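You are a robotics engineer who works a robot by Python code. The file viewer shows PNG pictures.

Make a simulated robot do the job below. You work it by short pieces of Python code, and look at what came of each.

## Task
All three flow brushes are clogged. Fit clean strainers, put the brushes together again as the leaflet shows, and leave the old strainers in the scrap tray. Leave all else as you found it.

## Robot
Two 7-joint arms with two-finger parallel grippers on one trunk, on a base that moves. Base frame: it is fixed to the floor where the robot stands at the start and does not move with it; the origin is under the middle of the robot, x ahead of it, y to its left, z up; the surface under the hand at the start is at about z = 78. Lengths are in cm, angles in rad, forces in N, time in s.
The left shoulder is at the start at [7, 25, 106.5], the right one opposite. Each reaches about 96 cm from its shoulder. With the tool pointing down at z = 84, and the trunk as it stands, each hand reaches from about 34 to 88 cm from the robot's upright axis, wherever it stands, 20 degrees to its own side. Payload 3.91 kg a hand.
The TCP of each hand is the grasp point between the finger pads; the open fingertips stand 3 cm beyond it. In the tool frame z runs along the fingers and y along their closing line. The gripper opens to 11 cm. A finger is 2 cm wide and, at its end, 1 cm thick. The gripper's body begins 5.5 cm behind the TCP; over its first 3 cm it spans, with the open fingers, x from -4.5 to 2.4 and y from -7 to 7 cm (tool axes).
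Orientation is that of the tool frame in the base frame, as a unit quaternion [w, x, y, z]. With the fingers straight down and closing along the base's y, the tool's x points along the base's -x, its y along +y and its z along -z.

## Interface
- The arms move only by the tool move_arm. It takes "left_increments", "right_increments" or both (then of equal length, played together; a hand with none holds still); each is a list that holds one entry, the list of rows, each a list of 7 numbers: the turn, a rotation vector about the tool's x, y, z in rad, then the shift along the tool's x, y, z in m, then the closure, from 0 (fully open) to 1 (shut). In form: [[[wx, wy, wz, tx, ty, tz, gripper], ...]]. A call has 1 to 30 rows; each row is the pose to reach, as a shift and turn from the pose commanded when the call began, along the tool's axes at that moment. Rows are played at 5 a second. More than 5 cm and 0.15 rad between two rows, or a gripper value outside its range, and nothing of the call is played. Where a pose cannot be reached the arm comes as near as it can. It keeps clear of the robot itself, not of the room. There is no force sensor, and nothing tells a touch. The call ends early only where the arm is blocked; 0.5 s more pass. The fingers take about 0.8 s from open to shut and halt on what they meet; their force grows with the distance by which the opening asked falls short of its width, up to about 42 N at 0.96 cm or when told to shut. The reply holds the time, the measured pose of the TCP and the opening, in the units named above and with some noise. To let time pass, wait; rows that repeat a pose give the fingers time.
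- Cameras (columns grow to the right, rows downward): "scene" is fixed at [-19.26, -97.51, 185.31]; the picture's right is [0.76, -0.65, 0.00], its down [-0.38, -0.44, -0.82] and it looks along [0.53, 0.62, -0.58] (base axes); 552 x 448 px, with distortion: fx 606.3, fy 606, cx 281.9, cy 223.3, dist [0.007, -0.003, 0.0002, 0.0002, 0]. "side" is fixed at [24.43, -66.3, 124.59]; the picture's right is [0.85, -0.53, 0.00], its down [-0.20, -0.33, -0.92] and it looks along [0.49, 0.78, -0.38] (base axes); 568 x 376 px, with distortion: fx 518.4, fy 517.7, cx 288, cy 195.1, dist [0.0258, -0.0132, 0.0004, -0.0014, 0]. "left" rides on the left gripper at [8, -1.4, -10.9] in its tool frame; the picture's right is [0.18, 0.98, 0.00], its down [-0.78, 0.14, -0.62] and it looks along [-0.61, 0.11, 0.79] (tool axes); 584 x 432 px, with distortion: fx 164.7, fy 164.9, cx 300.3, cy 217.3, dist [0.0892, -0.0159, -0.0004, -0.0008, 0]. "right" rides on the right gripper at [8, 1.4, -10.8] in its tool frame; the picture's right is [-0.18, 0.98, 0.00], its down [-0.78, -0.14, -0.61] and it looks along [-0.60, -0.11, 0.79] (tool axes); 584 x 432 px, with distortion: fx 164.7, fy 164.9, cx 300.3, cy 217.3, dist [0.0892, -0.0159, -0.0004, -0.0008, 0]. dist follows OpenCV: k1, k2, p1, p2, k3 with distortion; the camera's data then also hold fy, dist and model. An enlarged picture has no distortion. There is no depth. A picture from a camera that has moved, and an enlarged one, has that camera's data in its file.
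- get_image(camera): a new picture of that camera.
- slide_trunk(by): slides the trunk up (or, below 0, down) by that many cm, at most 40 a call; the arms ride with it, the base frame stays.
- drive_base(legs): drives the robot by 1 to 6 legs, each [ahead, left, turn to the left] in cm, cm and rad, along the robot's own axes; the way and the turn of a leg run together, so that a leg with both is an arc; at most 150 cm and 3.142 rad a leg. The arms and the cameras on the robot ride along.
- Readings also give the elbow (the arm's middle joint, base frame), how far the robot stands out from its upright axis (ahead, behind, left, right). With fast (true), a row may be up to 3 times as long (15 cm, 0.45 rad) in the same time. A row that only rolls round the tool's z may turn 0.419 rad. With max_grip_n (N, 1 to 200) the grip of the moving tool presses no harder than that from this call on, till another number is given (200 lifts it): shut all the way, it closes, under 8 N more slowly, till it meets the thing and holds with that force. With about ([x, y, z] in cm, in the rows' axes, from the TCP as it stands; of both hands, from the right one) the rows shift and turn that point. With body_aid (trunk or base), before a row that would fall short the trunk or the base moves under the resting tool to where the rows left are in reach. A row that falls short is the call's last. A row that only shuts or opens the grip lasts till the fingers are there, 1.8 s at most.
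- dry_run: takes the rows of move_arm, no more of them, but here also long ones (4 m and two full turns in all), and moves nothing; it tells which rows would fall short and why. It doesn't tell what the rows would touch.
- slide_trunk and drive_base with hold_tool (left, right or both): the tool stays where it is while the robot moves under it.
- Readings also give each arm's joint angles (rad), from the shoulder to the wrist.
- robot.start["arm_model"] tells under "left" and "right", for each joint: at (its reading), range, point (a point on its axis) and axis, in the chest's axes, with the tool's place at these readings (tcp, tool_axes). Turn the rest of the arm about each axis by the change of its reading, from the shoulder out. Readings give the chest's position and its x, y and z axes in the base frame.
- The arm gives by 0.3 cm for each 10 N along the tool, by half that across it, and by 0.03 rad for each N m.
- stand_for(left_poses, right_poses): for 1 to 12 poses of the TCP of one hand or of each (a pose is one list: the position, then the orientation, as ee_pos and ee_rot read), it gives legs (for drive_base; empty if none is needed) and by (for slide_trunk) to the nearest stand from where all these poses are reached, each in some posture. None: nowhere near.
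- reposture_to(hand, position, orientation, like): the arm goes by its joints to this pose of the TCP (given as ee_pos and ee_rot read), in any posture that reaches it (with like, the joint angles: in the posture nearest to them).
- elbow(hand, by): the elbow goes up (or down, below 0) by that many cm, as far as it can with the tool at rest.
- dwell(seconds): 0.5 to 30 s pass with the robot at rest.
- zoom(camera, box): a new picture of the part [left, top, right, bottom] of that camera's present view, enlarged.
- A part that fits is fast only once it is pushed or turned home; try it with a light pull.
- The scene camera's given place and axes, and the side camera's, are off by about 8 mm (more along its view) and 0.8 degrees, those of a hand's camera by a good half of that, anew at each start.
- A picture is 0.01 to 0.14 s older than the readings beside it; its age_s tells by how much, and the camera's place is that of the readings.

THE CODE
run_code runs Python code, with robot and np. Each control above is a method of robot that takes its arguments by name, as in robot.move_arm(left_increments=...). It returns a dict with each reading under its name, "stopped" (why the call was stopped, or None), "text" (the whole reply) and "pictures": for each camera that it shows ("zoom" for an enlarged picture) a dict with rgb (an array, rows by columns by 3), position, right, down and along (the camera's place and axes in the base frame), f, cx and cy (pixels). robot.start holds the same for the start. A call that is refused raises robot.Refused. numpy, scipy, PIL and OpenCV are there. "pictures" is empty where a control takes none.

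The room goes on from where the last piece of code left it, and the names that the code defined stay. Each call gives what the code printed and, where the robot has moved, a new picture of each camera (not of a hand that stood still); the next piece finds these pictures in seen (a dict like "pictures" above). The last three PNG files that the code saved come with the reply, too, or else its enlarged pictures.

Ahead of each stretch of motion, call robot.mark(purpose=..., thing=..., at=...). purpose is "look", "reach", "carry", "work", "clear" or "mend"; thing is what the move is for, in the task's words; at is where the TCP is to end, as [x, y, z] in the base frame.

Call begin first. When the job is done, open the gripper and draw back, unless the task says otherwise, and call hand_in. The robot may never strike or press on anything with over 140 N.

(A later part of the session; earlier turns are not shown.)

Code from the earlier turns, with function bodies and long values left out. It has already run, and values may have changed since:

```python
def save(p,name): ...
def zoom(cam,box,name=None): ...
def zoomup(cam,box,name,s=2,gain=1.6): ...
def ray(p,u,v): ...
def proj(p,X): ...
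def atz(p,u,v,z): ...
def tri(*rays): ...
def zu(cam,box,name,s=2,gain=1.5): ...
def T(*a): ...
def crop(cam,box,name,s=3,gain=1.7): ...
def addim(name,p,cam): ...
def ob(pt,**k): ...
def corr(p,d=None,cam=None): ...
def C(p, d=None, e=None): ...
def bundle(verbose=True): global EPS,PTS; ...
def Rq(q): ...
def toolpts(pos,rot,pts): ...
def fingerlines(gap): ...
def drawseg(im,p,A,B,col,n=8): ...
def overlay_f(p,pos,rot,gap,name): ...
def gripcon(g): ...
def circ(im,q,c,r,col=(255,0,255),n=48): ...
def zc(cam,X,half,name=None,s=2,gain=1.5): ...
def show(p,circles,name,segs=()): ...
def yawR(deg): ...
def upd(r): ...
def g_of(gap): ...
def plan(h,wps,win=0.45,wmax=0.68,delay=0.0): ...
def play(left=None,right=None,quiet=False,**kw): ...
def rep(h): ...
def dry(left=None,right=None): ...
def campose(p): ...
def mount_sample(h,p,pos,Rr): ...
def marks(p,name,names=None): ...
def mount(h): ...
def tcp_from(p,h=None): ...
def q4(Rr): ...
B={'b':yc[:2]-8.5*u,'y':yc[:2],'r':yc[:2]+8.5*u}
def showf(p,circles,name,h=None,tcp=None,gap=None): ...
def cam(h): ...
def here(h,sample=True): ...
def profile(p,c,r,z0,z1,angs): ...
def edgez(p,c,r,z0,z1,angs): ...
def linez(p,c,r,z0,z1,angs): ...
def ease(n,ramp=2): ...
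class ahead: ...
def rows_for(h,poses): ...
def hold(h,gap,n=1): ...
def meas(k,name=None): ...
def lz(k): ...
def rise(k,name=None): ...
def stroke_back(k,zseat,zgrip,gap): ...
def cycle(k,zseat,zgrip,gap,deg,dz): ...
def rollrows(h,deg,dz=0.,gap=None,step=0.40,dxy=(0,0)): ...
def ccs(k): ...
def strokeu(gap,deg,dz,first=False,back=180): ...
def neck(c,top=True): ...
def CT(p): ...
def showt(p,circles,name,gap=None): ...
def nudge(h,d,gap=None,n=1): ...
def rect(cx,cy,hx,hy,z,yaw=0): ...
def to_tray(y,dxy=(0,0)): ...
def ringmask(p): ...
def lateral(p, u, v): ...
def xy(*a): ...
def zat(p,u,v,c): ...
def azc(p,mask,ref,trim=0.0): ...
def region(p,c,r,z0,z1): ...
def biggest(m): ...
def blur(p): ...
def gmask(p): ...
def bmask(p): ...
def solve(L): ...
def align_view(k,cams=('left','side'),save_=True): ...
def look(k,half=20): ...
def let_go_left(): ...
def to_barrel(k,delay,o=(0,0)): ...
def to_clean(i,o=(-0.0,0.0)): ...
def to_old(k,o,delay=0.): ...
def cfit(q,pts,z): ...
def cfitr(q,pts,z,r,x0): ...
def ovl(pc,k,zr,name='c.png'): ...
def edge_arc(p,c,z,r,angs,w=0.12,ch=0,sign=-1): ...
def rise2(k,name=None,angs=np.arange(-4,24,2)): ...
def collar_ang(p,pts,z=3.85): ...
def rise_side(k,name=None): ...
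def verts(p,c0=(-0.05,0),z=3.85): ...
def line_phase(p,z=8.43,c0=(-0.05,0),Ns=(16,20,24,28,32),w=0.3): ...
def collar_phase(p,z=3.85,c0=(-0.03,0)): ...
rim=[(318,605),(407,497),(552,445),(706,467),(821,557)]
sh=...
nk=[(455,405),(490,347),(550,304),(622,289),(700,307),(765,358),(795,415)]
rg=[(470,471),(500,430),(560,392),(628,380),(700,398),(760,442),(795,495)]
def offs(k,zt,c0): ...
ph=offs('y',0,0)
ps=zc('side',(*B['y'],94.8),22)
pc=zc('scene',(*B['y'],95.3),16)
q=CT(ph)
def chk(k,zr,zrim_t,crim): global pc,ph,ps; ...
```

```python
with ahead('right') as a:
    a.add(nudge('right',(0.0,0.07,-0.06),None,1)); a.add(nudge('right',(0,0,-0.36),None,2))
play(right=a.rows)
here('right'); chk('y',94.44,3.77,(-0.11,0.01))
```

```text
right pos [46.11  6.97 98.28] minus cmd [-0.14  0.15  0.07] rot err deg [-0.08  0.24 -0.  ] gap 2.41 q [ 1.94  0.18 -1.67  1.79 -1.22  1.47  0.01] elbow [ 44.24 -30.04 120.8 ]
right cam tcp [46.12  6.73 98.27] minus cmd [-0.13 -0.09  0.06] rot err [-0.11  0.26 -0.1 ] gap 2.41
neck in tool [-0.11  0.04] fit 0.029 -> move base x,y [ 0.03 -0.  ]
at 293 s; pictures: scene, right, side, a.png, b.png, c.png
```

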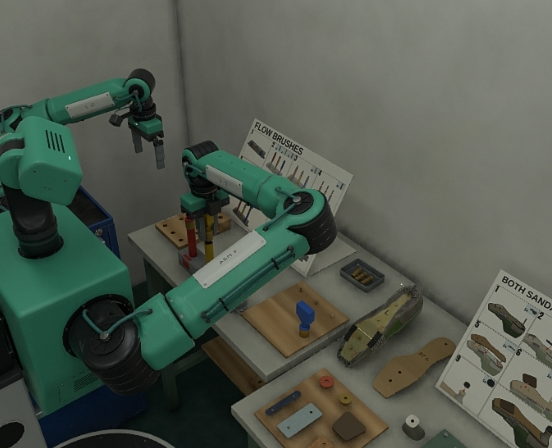

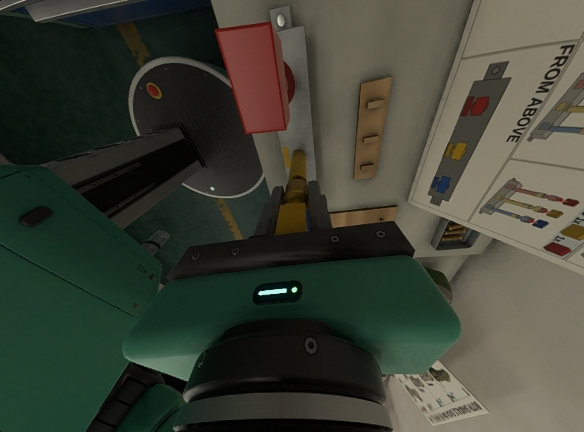

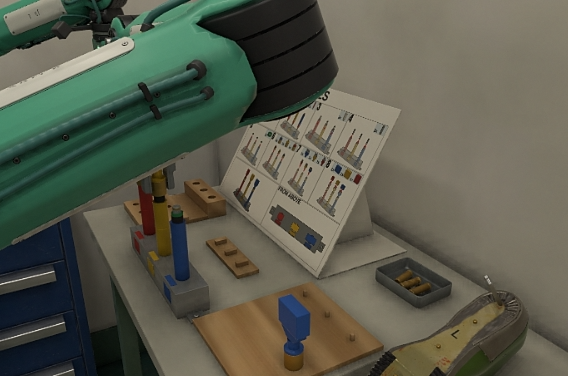

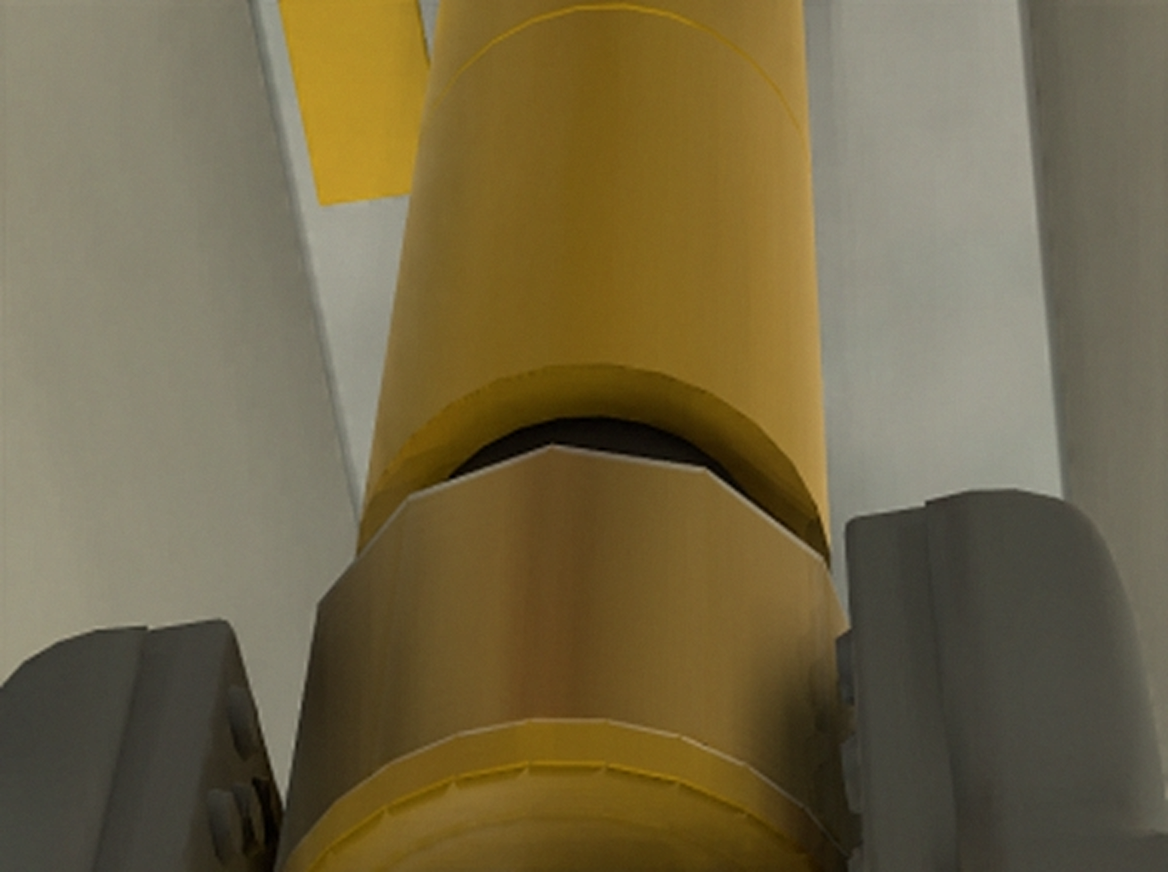

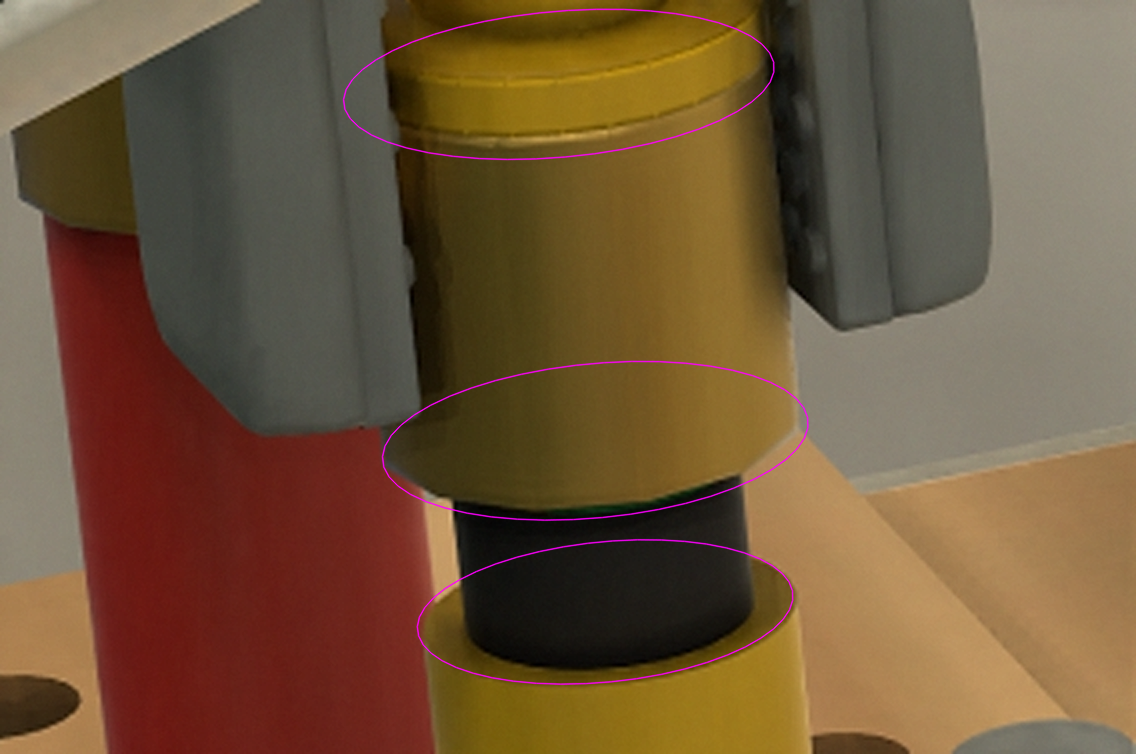

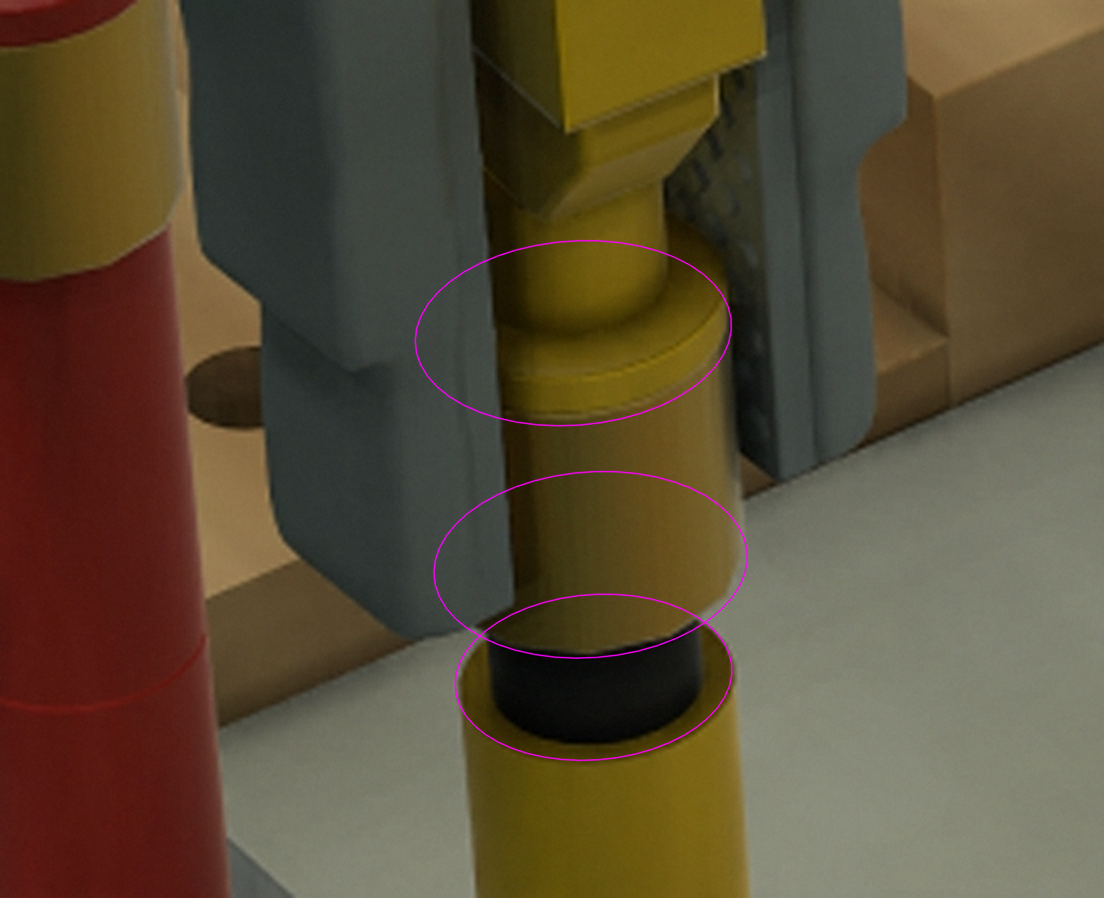

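```python
with ahead('right') as a:
    a.add(nudge('right',(0.03,-0.02,-0.12),None,1)); a.add(nudge('right',(0,0,-0.5),None,2))
play(right=a.rows)
here('right'); chk('y',93.87,3.77,(-0.11,0.01))
```

```text
right pos [46.19  6.91 98.08] minus cmd [-0.09  0.11  0.49] rot err deg [ 0.08  0.24 -0.16] gap 2.41 q [ 1.94  0.18 -1.67  1.79 -1.22  1.46  0.  ] elbow [ 44.34 -30.06 120.62]
right cam tcp [46.28  6.77 98.16] minus cmd [-0.   -0.03  0.57] rot err [ 0.08  0.19 -0.12] gap 2.41
neck in tool [-0.01  0.03] fit 0.04 -> move base x,y [0.02 0.1 ]
at 294 s; pictures: scene, side, a.png, b.png, c.png
```

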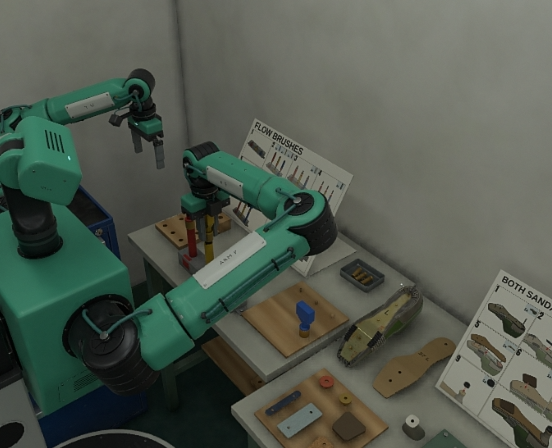

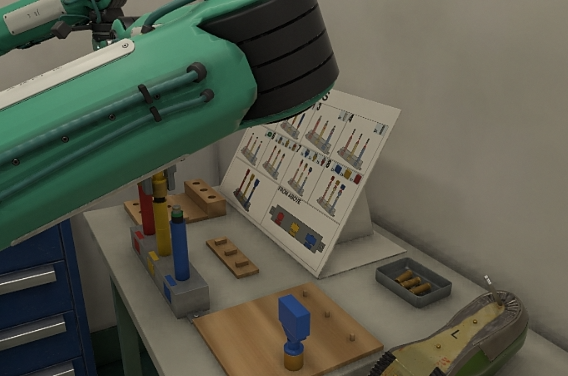

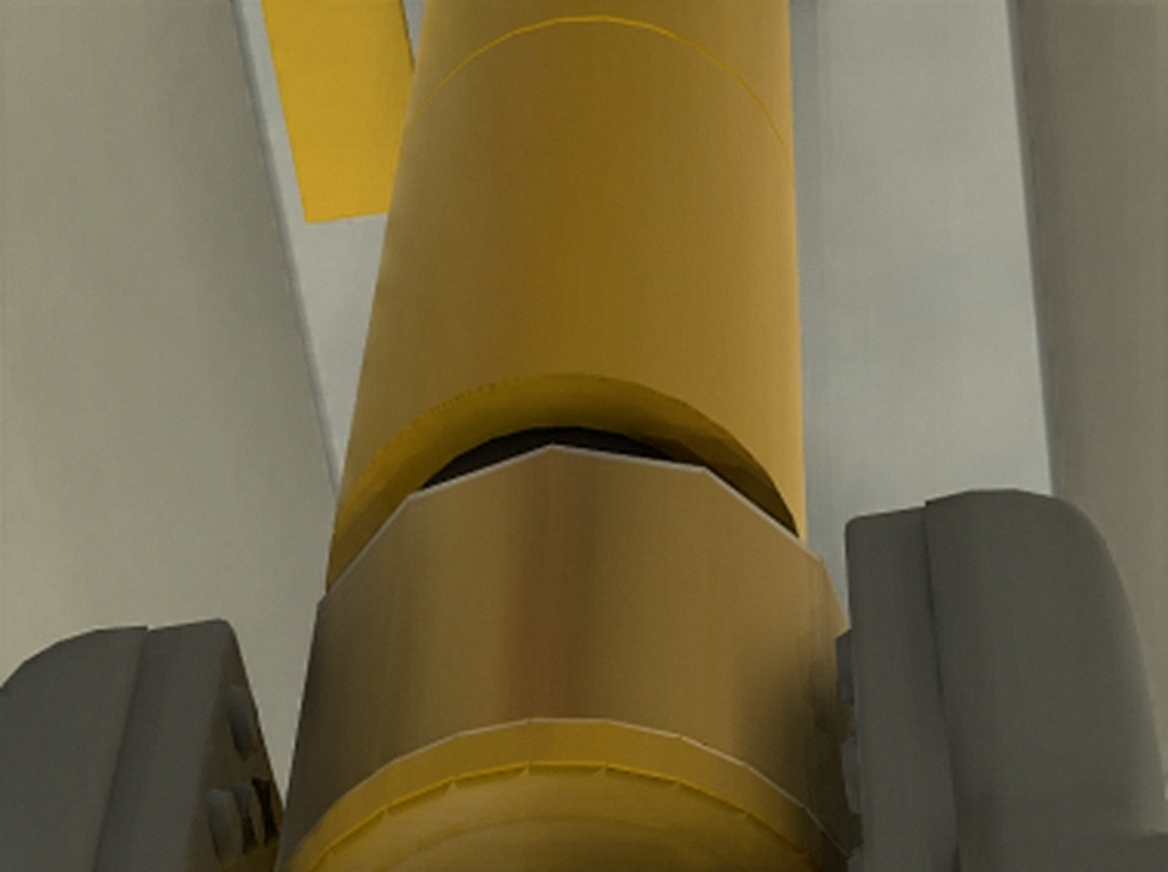

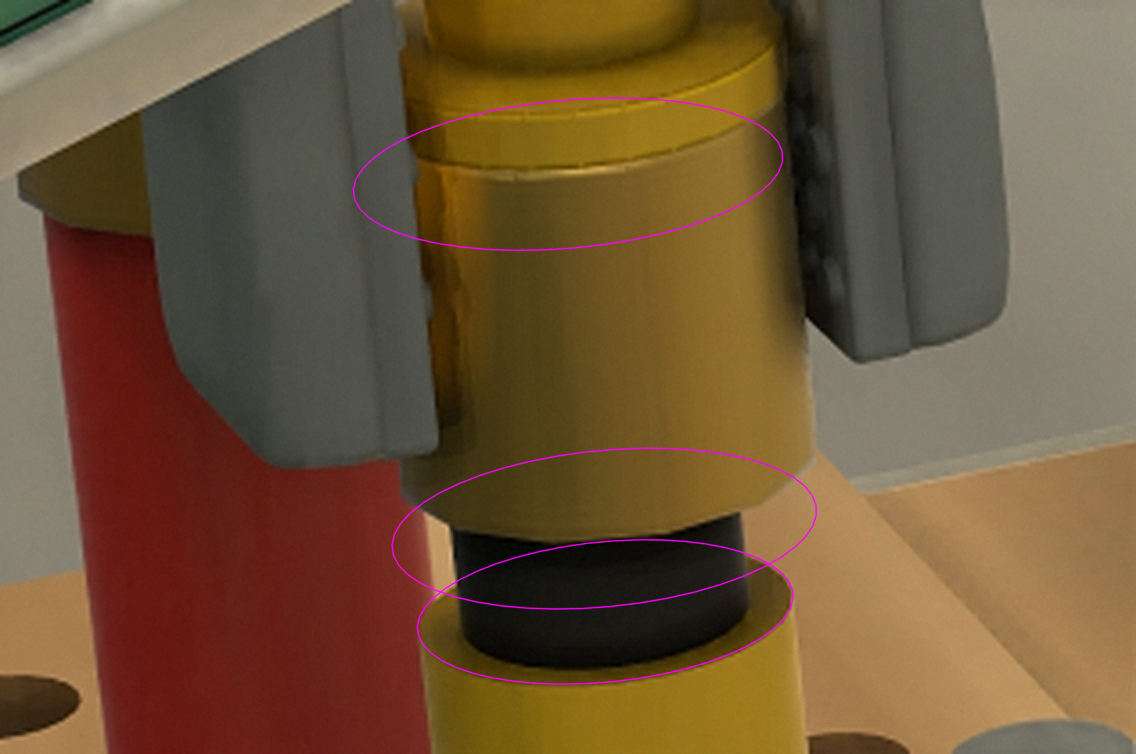

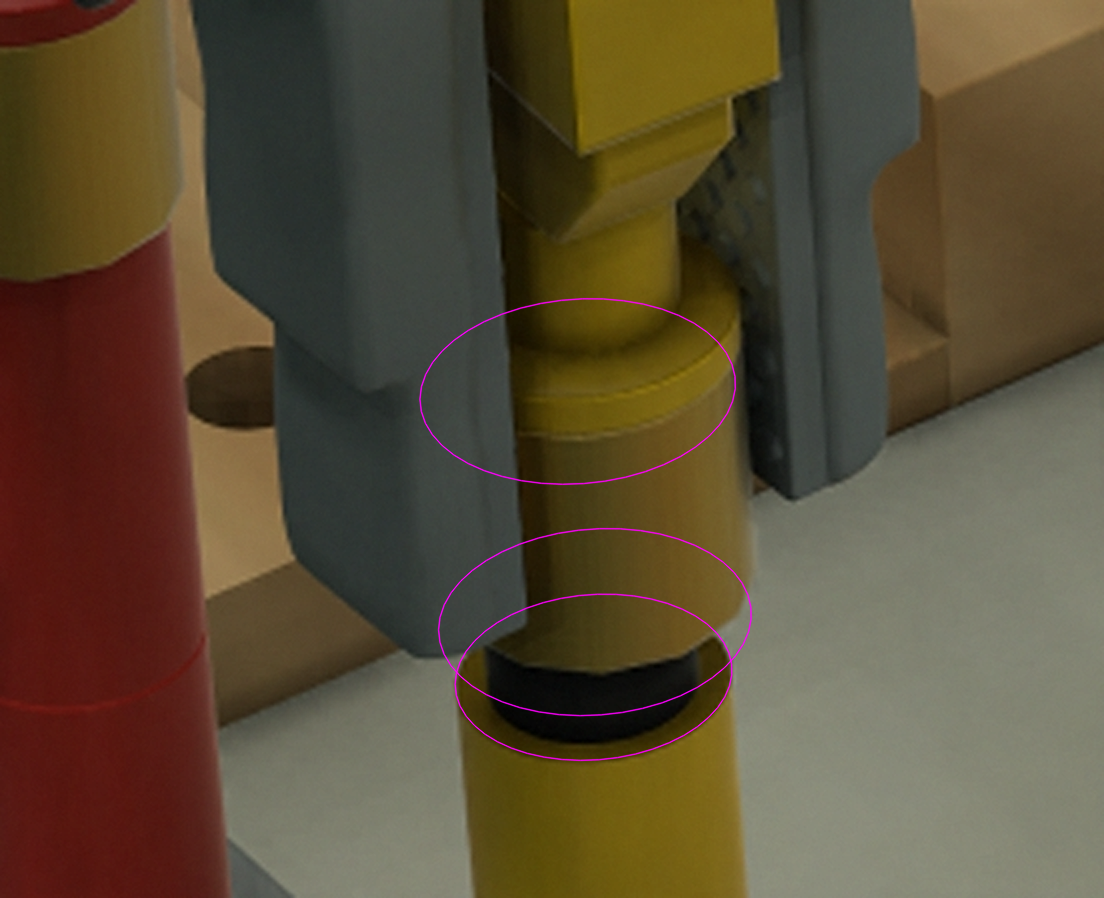

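```python
robot.mark(purpose='mend',thing='yellow collar onto the yellow barrel',at=[46.22,6.81,98.1])
with ahead('right') as a:
    a.add(nudge('right',(-0.01,0,0.42),None,1)); a.add(nudge('right',(-0.05,0.01,0.1),None,1))
play(right=a.rows)
here('right'); chk('y',94.35,3.77,(-0.11,0.01))
```

```text
right pos [46.11  6.9  98.14] minus cmd [-0.11  0.09  0.03] rot err deg [-0.08  0.24 -0.16] gap 2.41 q [ 1.94  0.18 -1.67  1.79 -1.22  1.47  0.01] elbow [ 44.11 -30.24 120.47]
right cam tcp [46.15  6.8  98.11] minus cmd [-0.07 -0.01 -0.  ] rot err [-0.08  0.23 -0.07] gap 2.41
neck in tool [-0.09 -0.1 ] fit 0.046 -> move base x,y [-0.11  0.02]
at 295 s; pictures: scene, side, a.png, b.png, c.png
```

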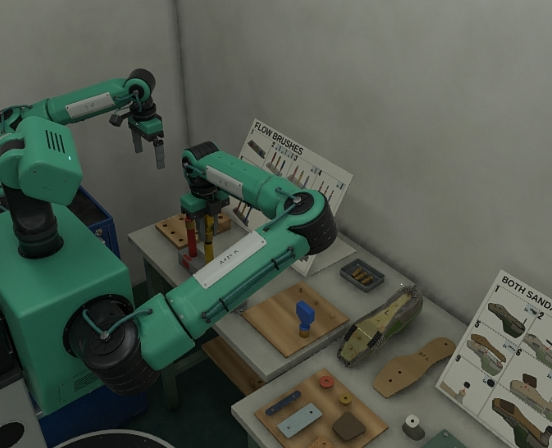

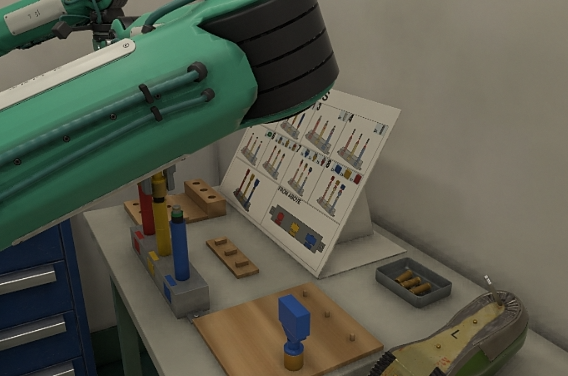

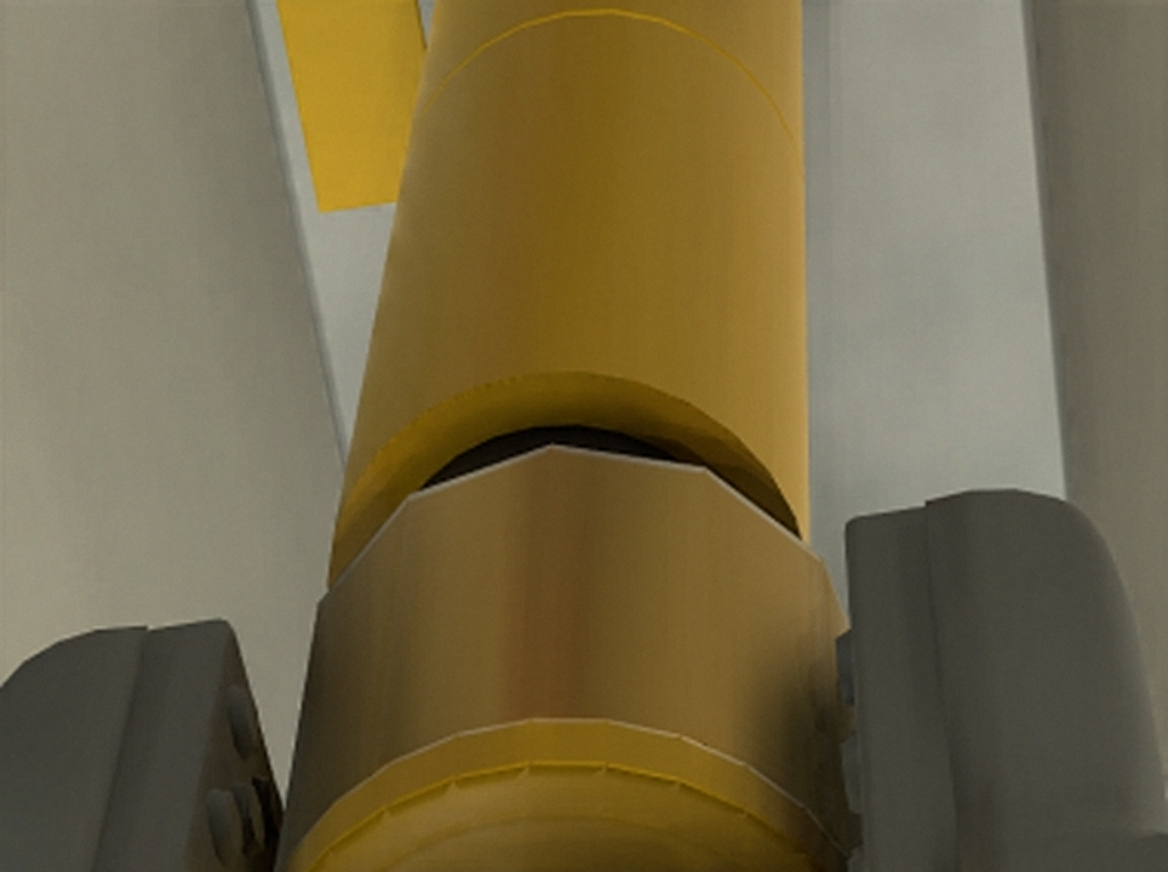

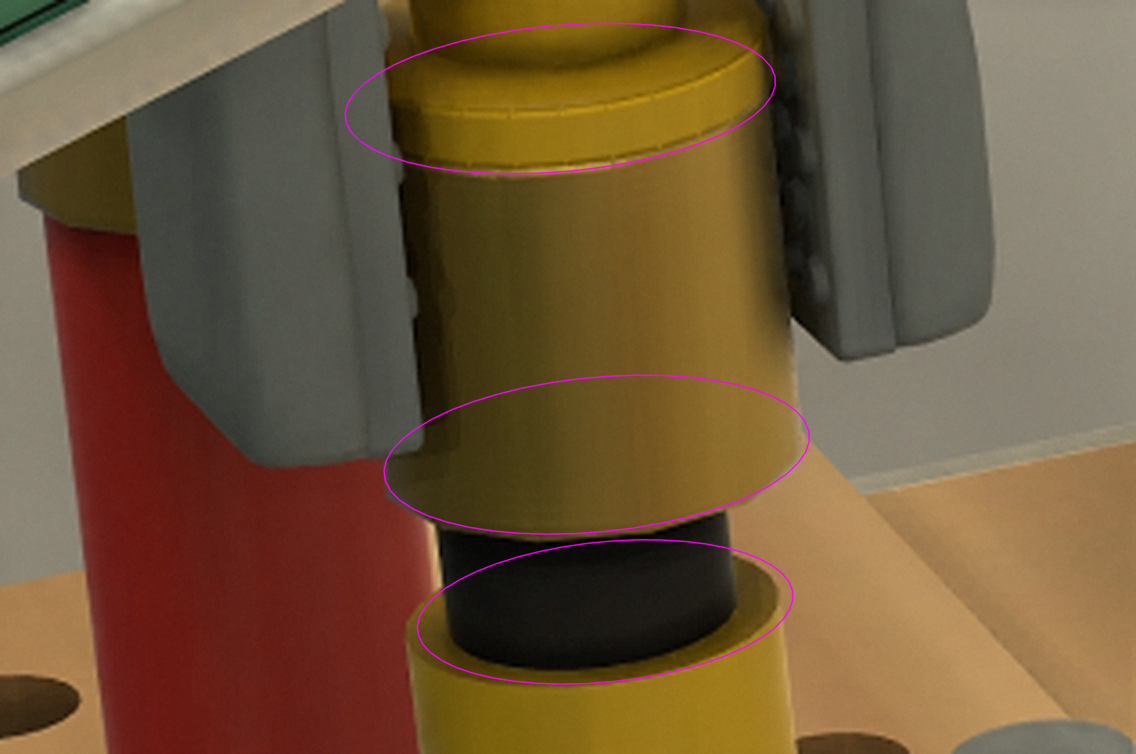

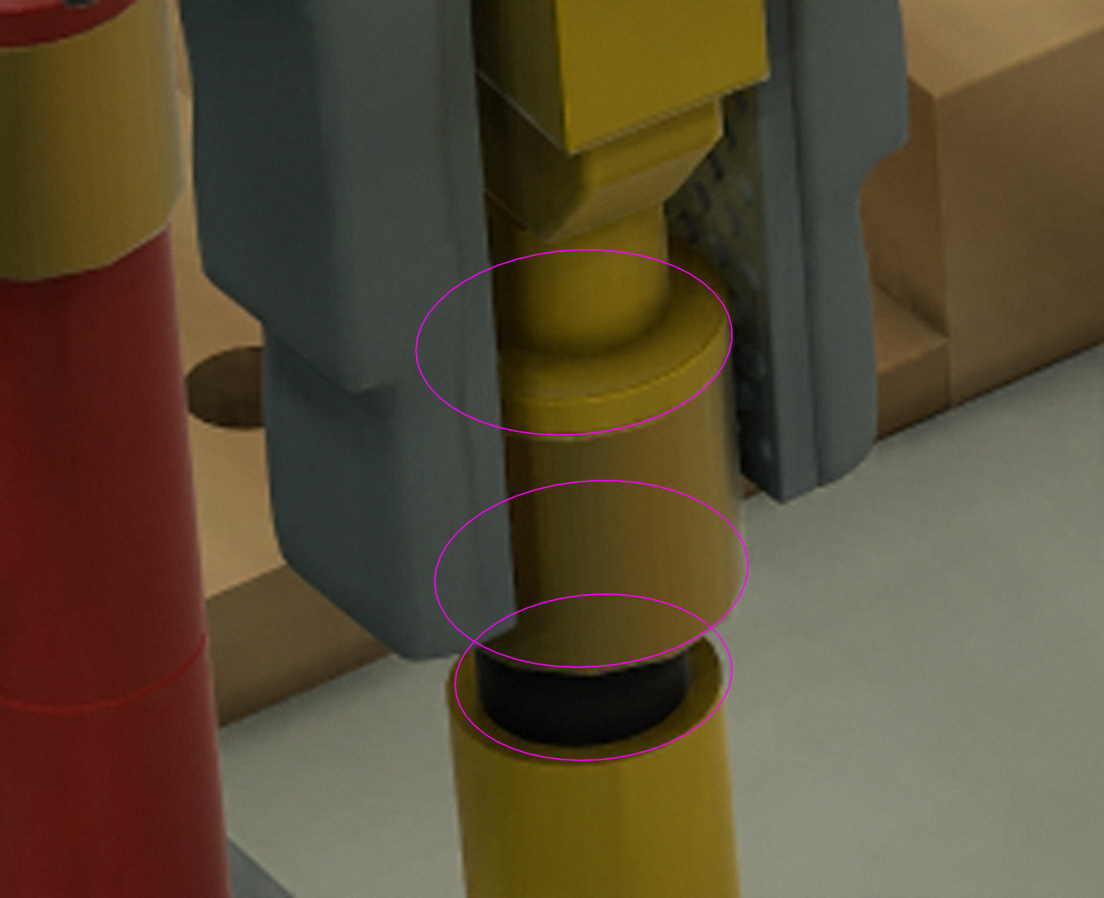

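```python
play(right=nudge('right',(0,0,0.13),None,1))
here('right'); chk('y',94.42,3.77,(-0.11,0.01))
```

```text
right pos [46.01  6.97 98.29] minus cmd [-0.21  0.16  0.05] rot err deg [-0.08  0.24 -0.  ] gap 2.41 q [ 1.94  0.18 -1.67  1.79 -1.22  1.47  0.01] elbow [ 44.2  -30.17 120.72]
right cam tcp [46.06  6.8  98.29] minus cmd [-0.16 -0.01  0.05] rot err [-0.02  0.24 -0.05] gap 2.41
neck in tool [-0.15  0.09] fit 0.038 -> move base x,y [ 0.08 -0.04]
at 295 s; pictures: scene, side, a.png, b.png, c.png
```

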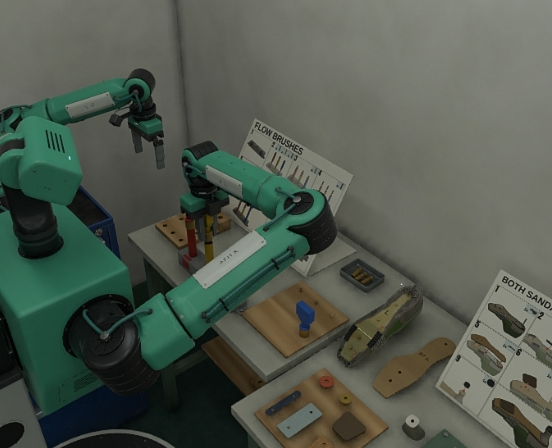

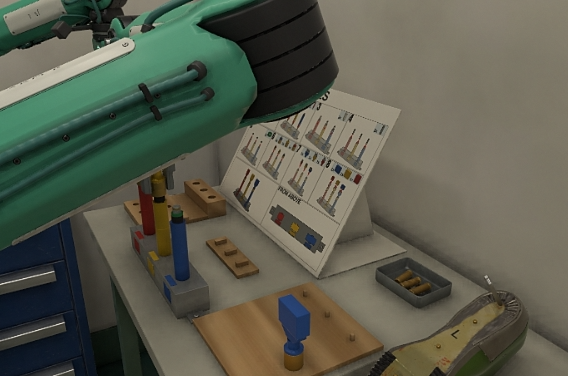

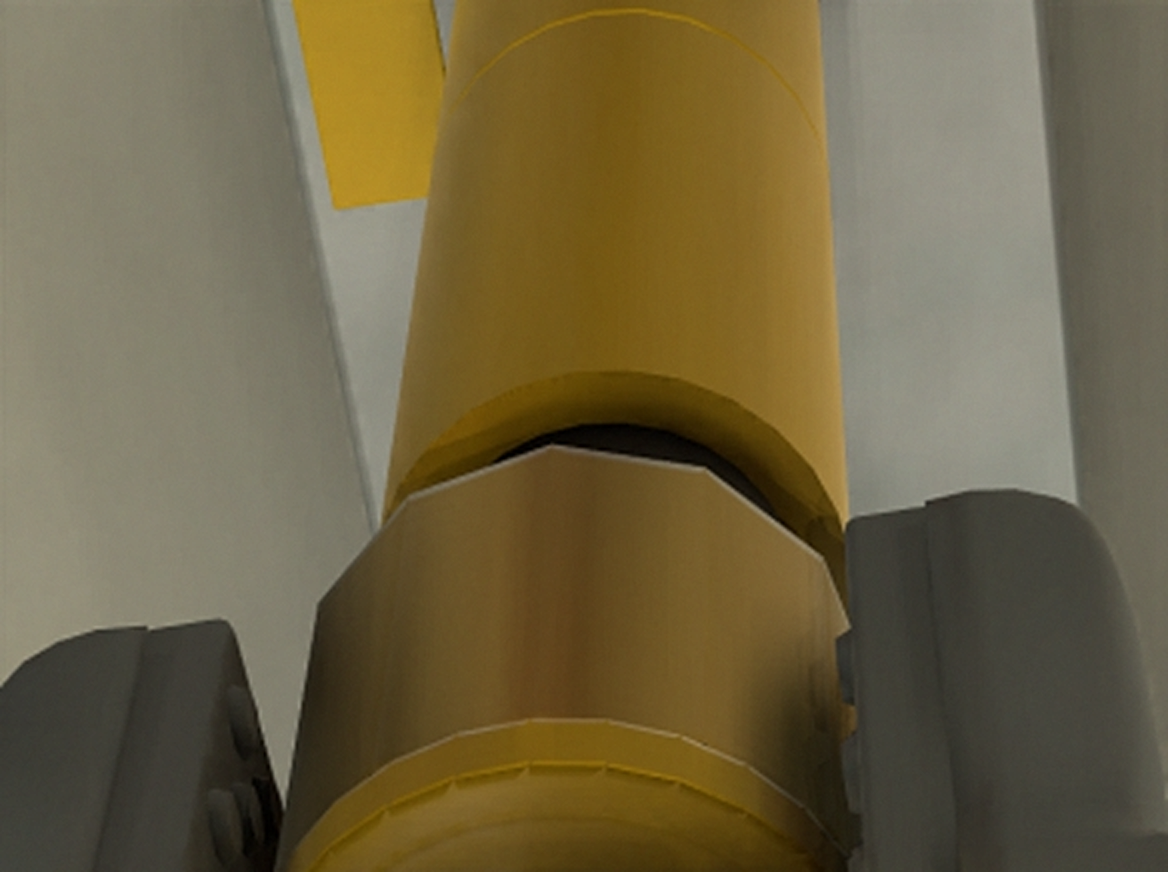

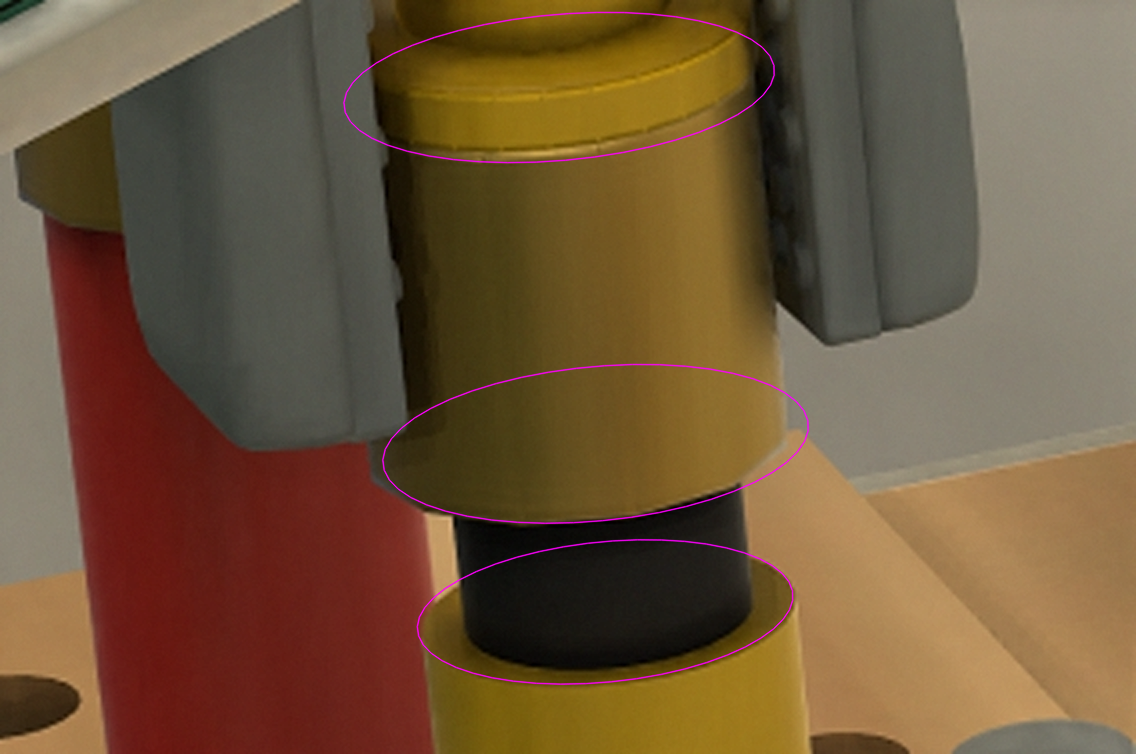

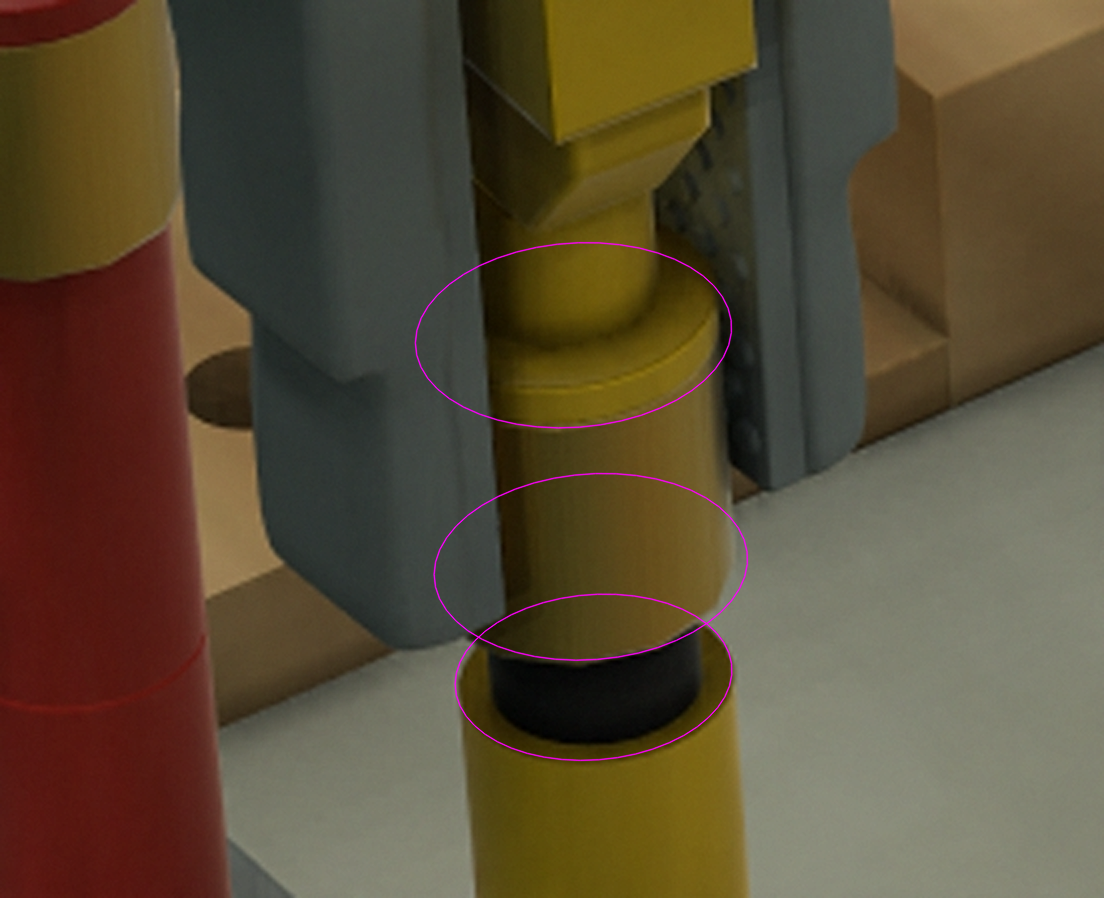

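```python
robot.mark(purpose='carry',thing='yellow collar onto the yellow barrel',at=[46.25,6.79,97.65])
play(right=nudge('right',(0.04,-0.02,-0.06),None,1))
here('right'); chk('y',94.36,3.77,(-0.11,0.01))
```

```text
right pos [46.01  6.84 98.22] minus cmd [-0.25  0.05  0.04] rot err deg [-0.08  0.24 -0.  ] gap 2.41 q [ 1.94  0.18 -1.67  1.8  -1.22  1.47  0.01] elbow [ 43.93 -30.16 120.77]
right cam tcp [46.03  6.65 98.37] minus cmd [-0.23 -0.14  0.19] rot err [-0.1   0.2  -0.01] gap 2.41
neck in tool [-0.08  0.05] fit 0.161 -> move base x,y [0.04 0.03]
at 296 s; pictures: scene, side, a.png, b.png, c.png
```

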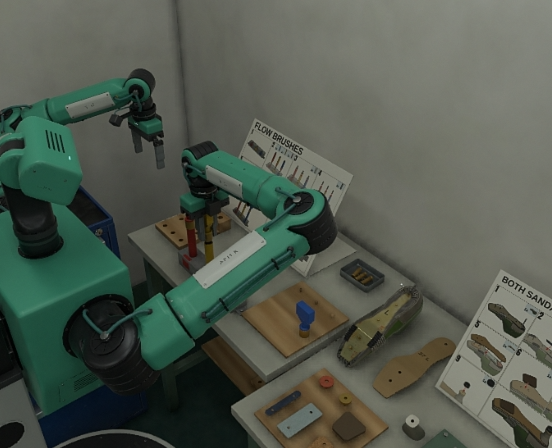

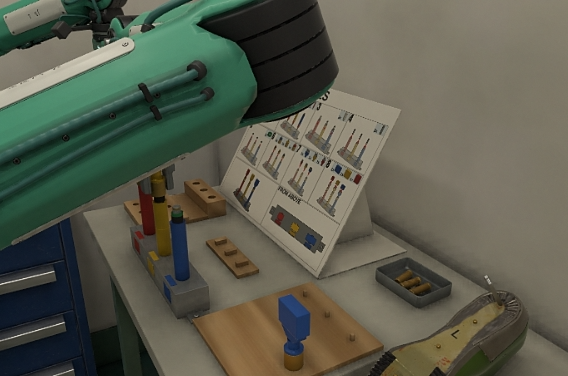

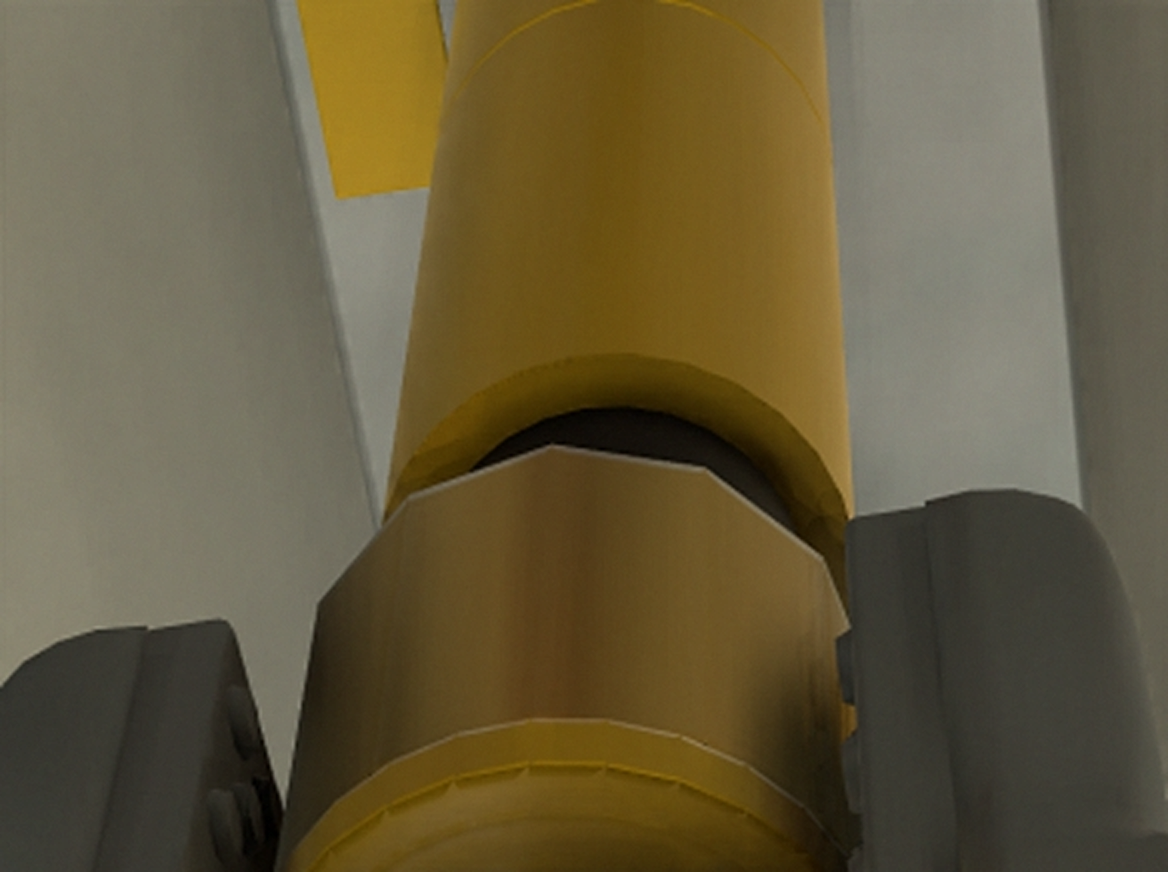

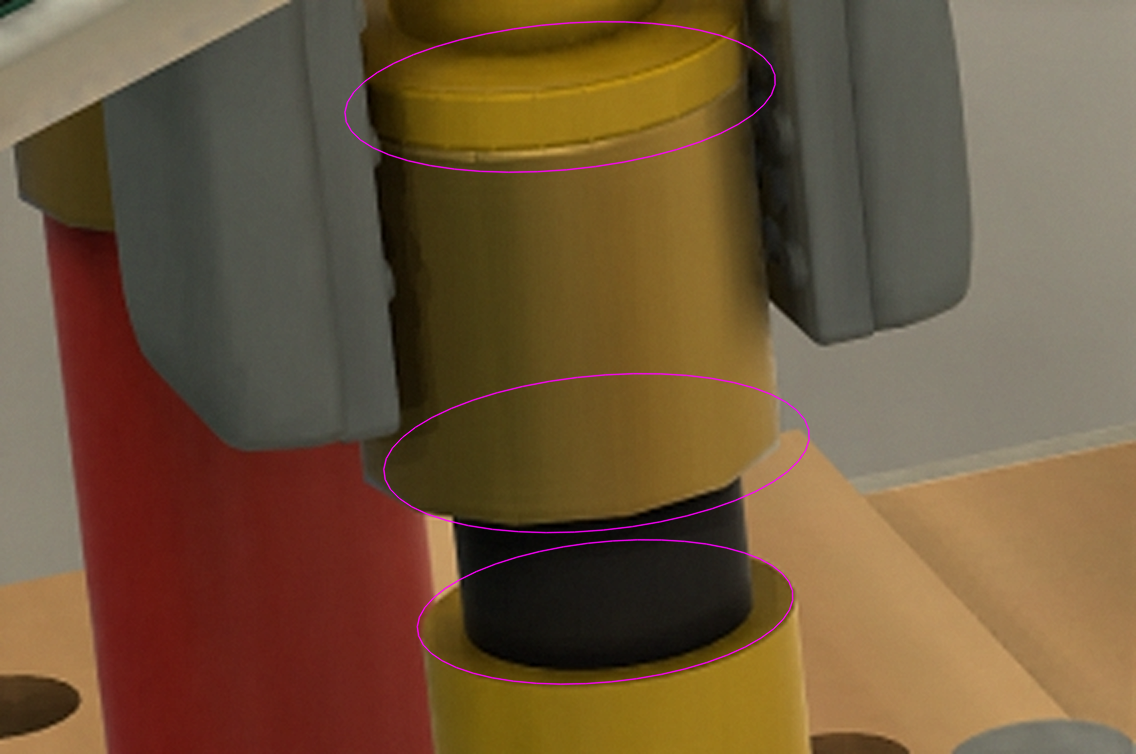

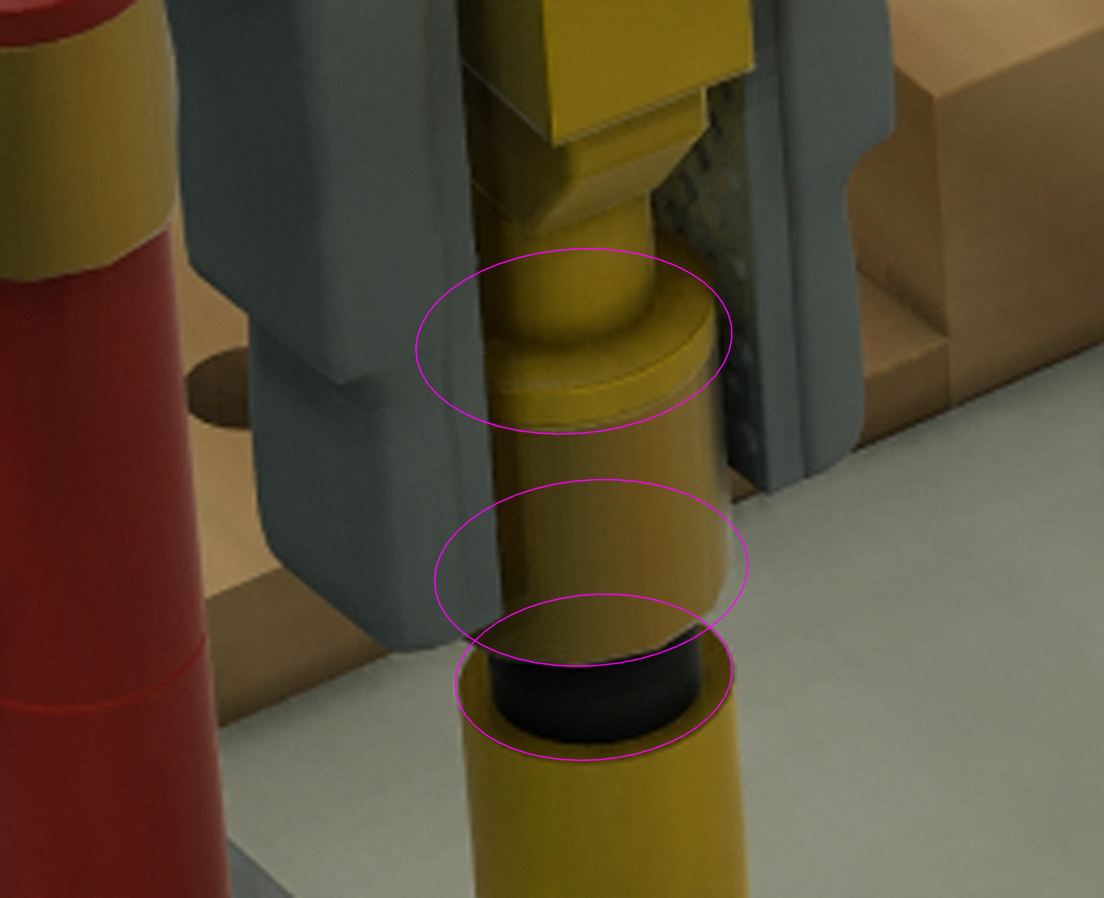

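```python
play(right=nudge('right',(0.05,0.01,0.0),None,1))
here('right'); chk('y',94.40,3.77,(-0.11,0.01))
```

```text
right pos [46.    6.81 98.3 ] minus cmd [-0.31  0.01  0.12] rot err deg [-0.08  0.24 -0.  ] gap 2.41 q [ 1.94  0.18 -1.67  1.79 -1.22  1.47  0.01] elbow [ 43.93 -30.16 120.77]
right cam tcp [46.13  6.74 98.23] minus cmd [-0.18 -0.06  0.05] rot err [-0.06  0.22 -0.04] gap 2.41
neck in tool [-0.02  0.02] fit 0.004 -> move base x,y [0.01 0.09]
at 296 s; pictures: scene, side, a.png, b.png, c.png
```

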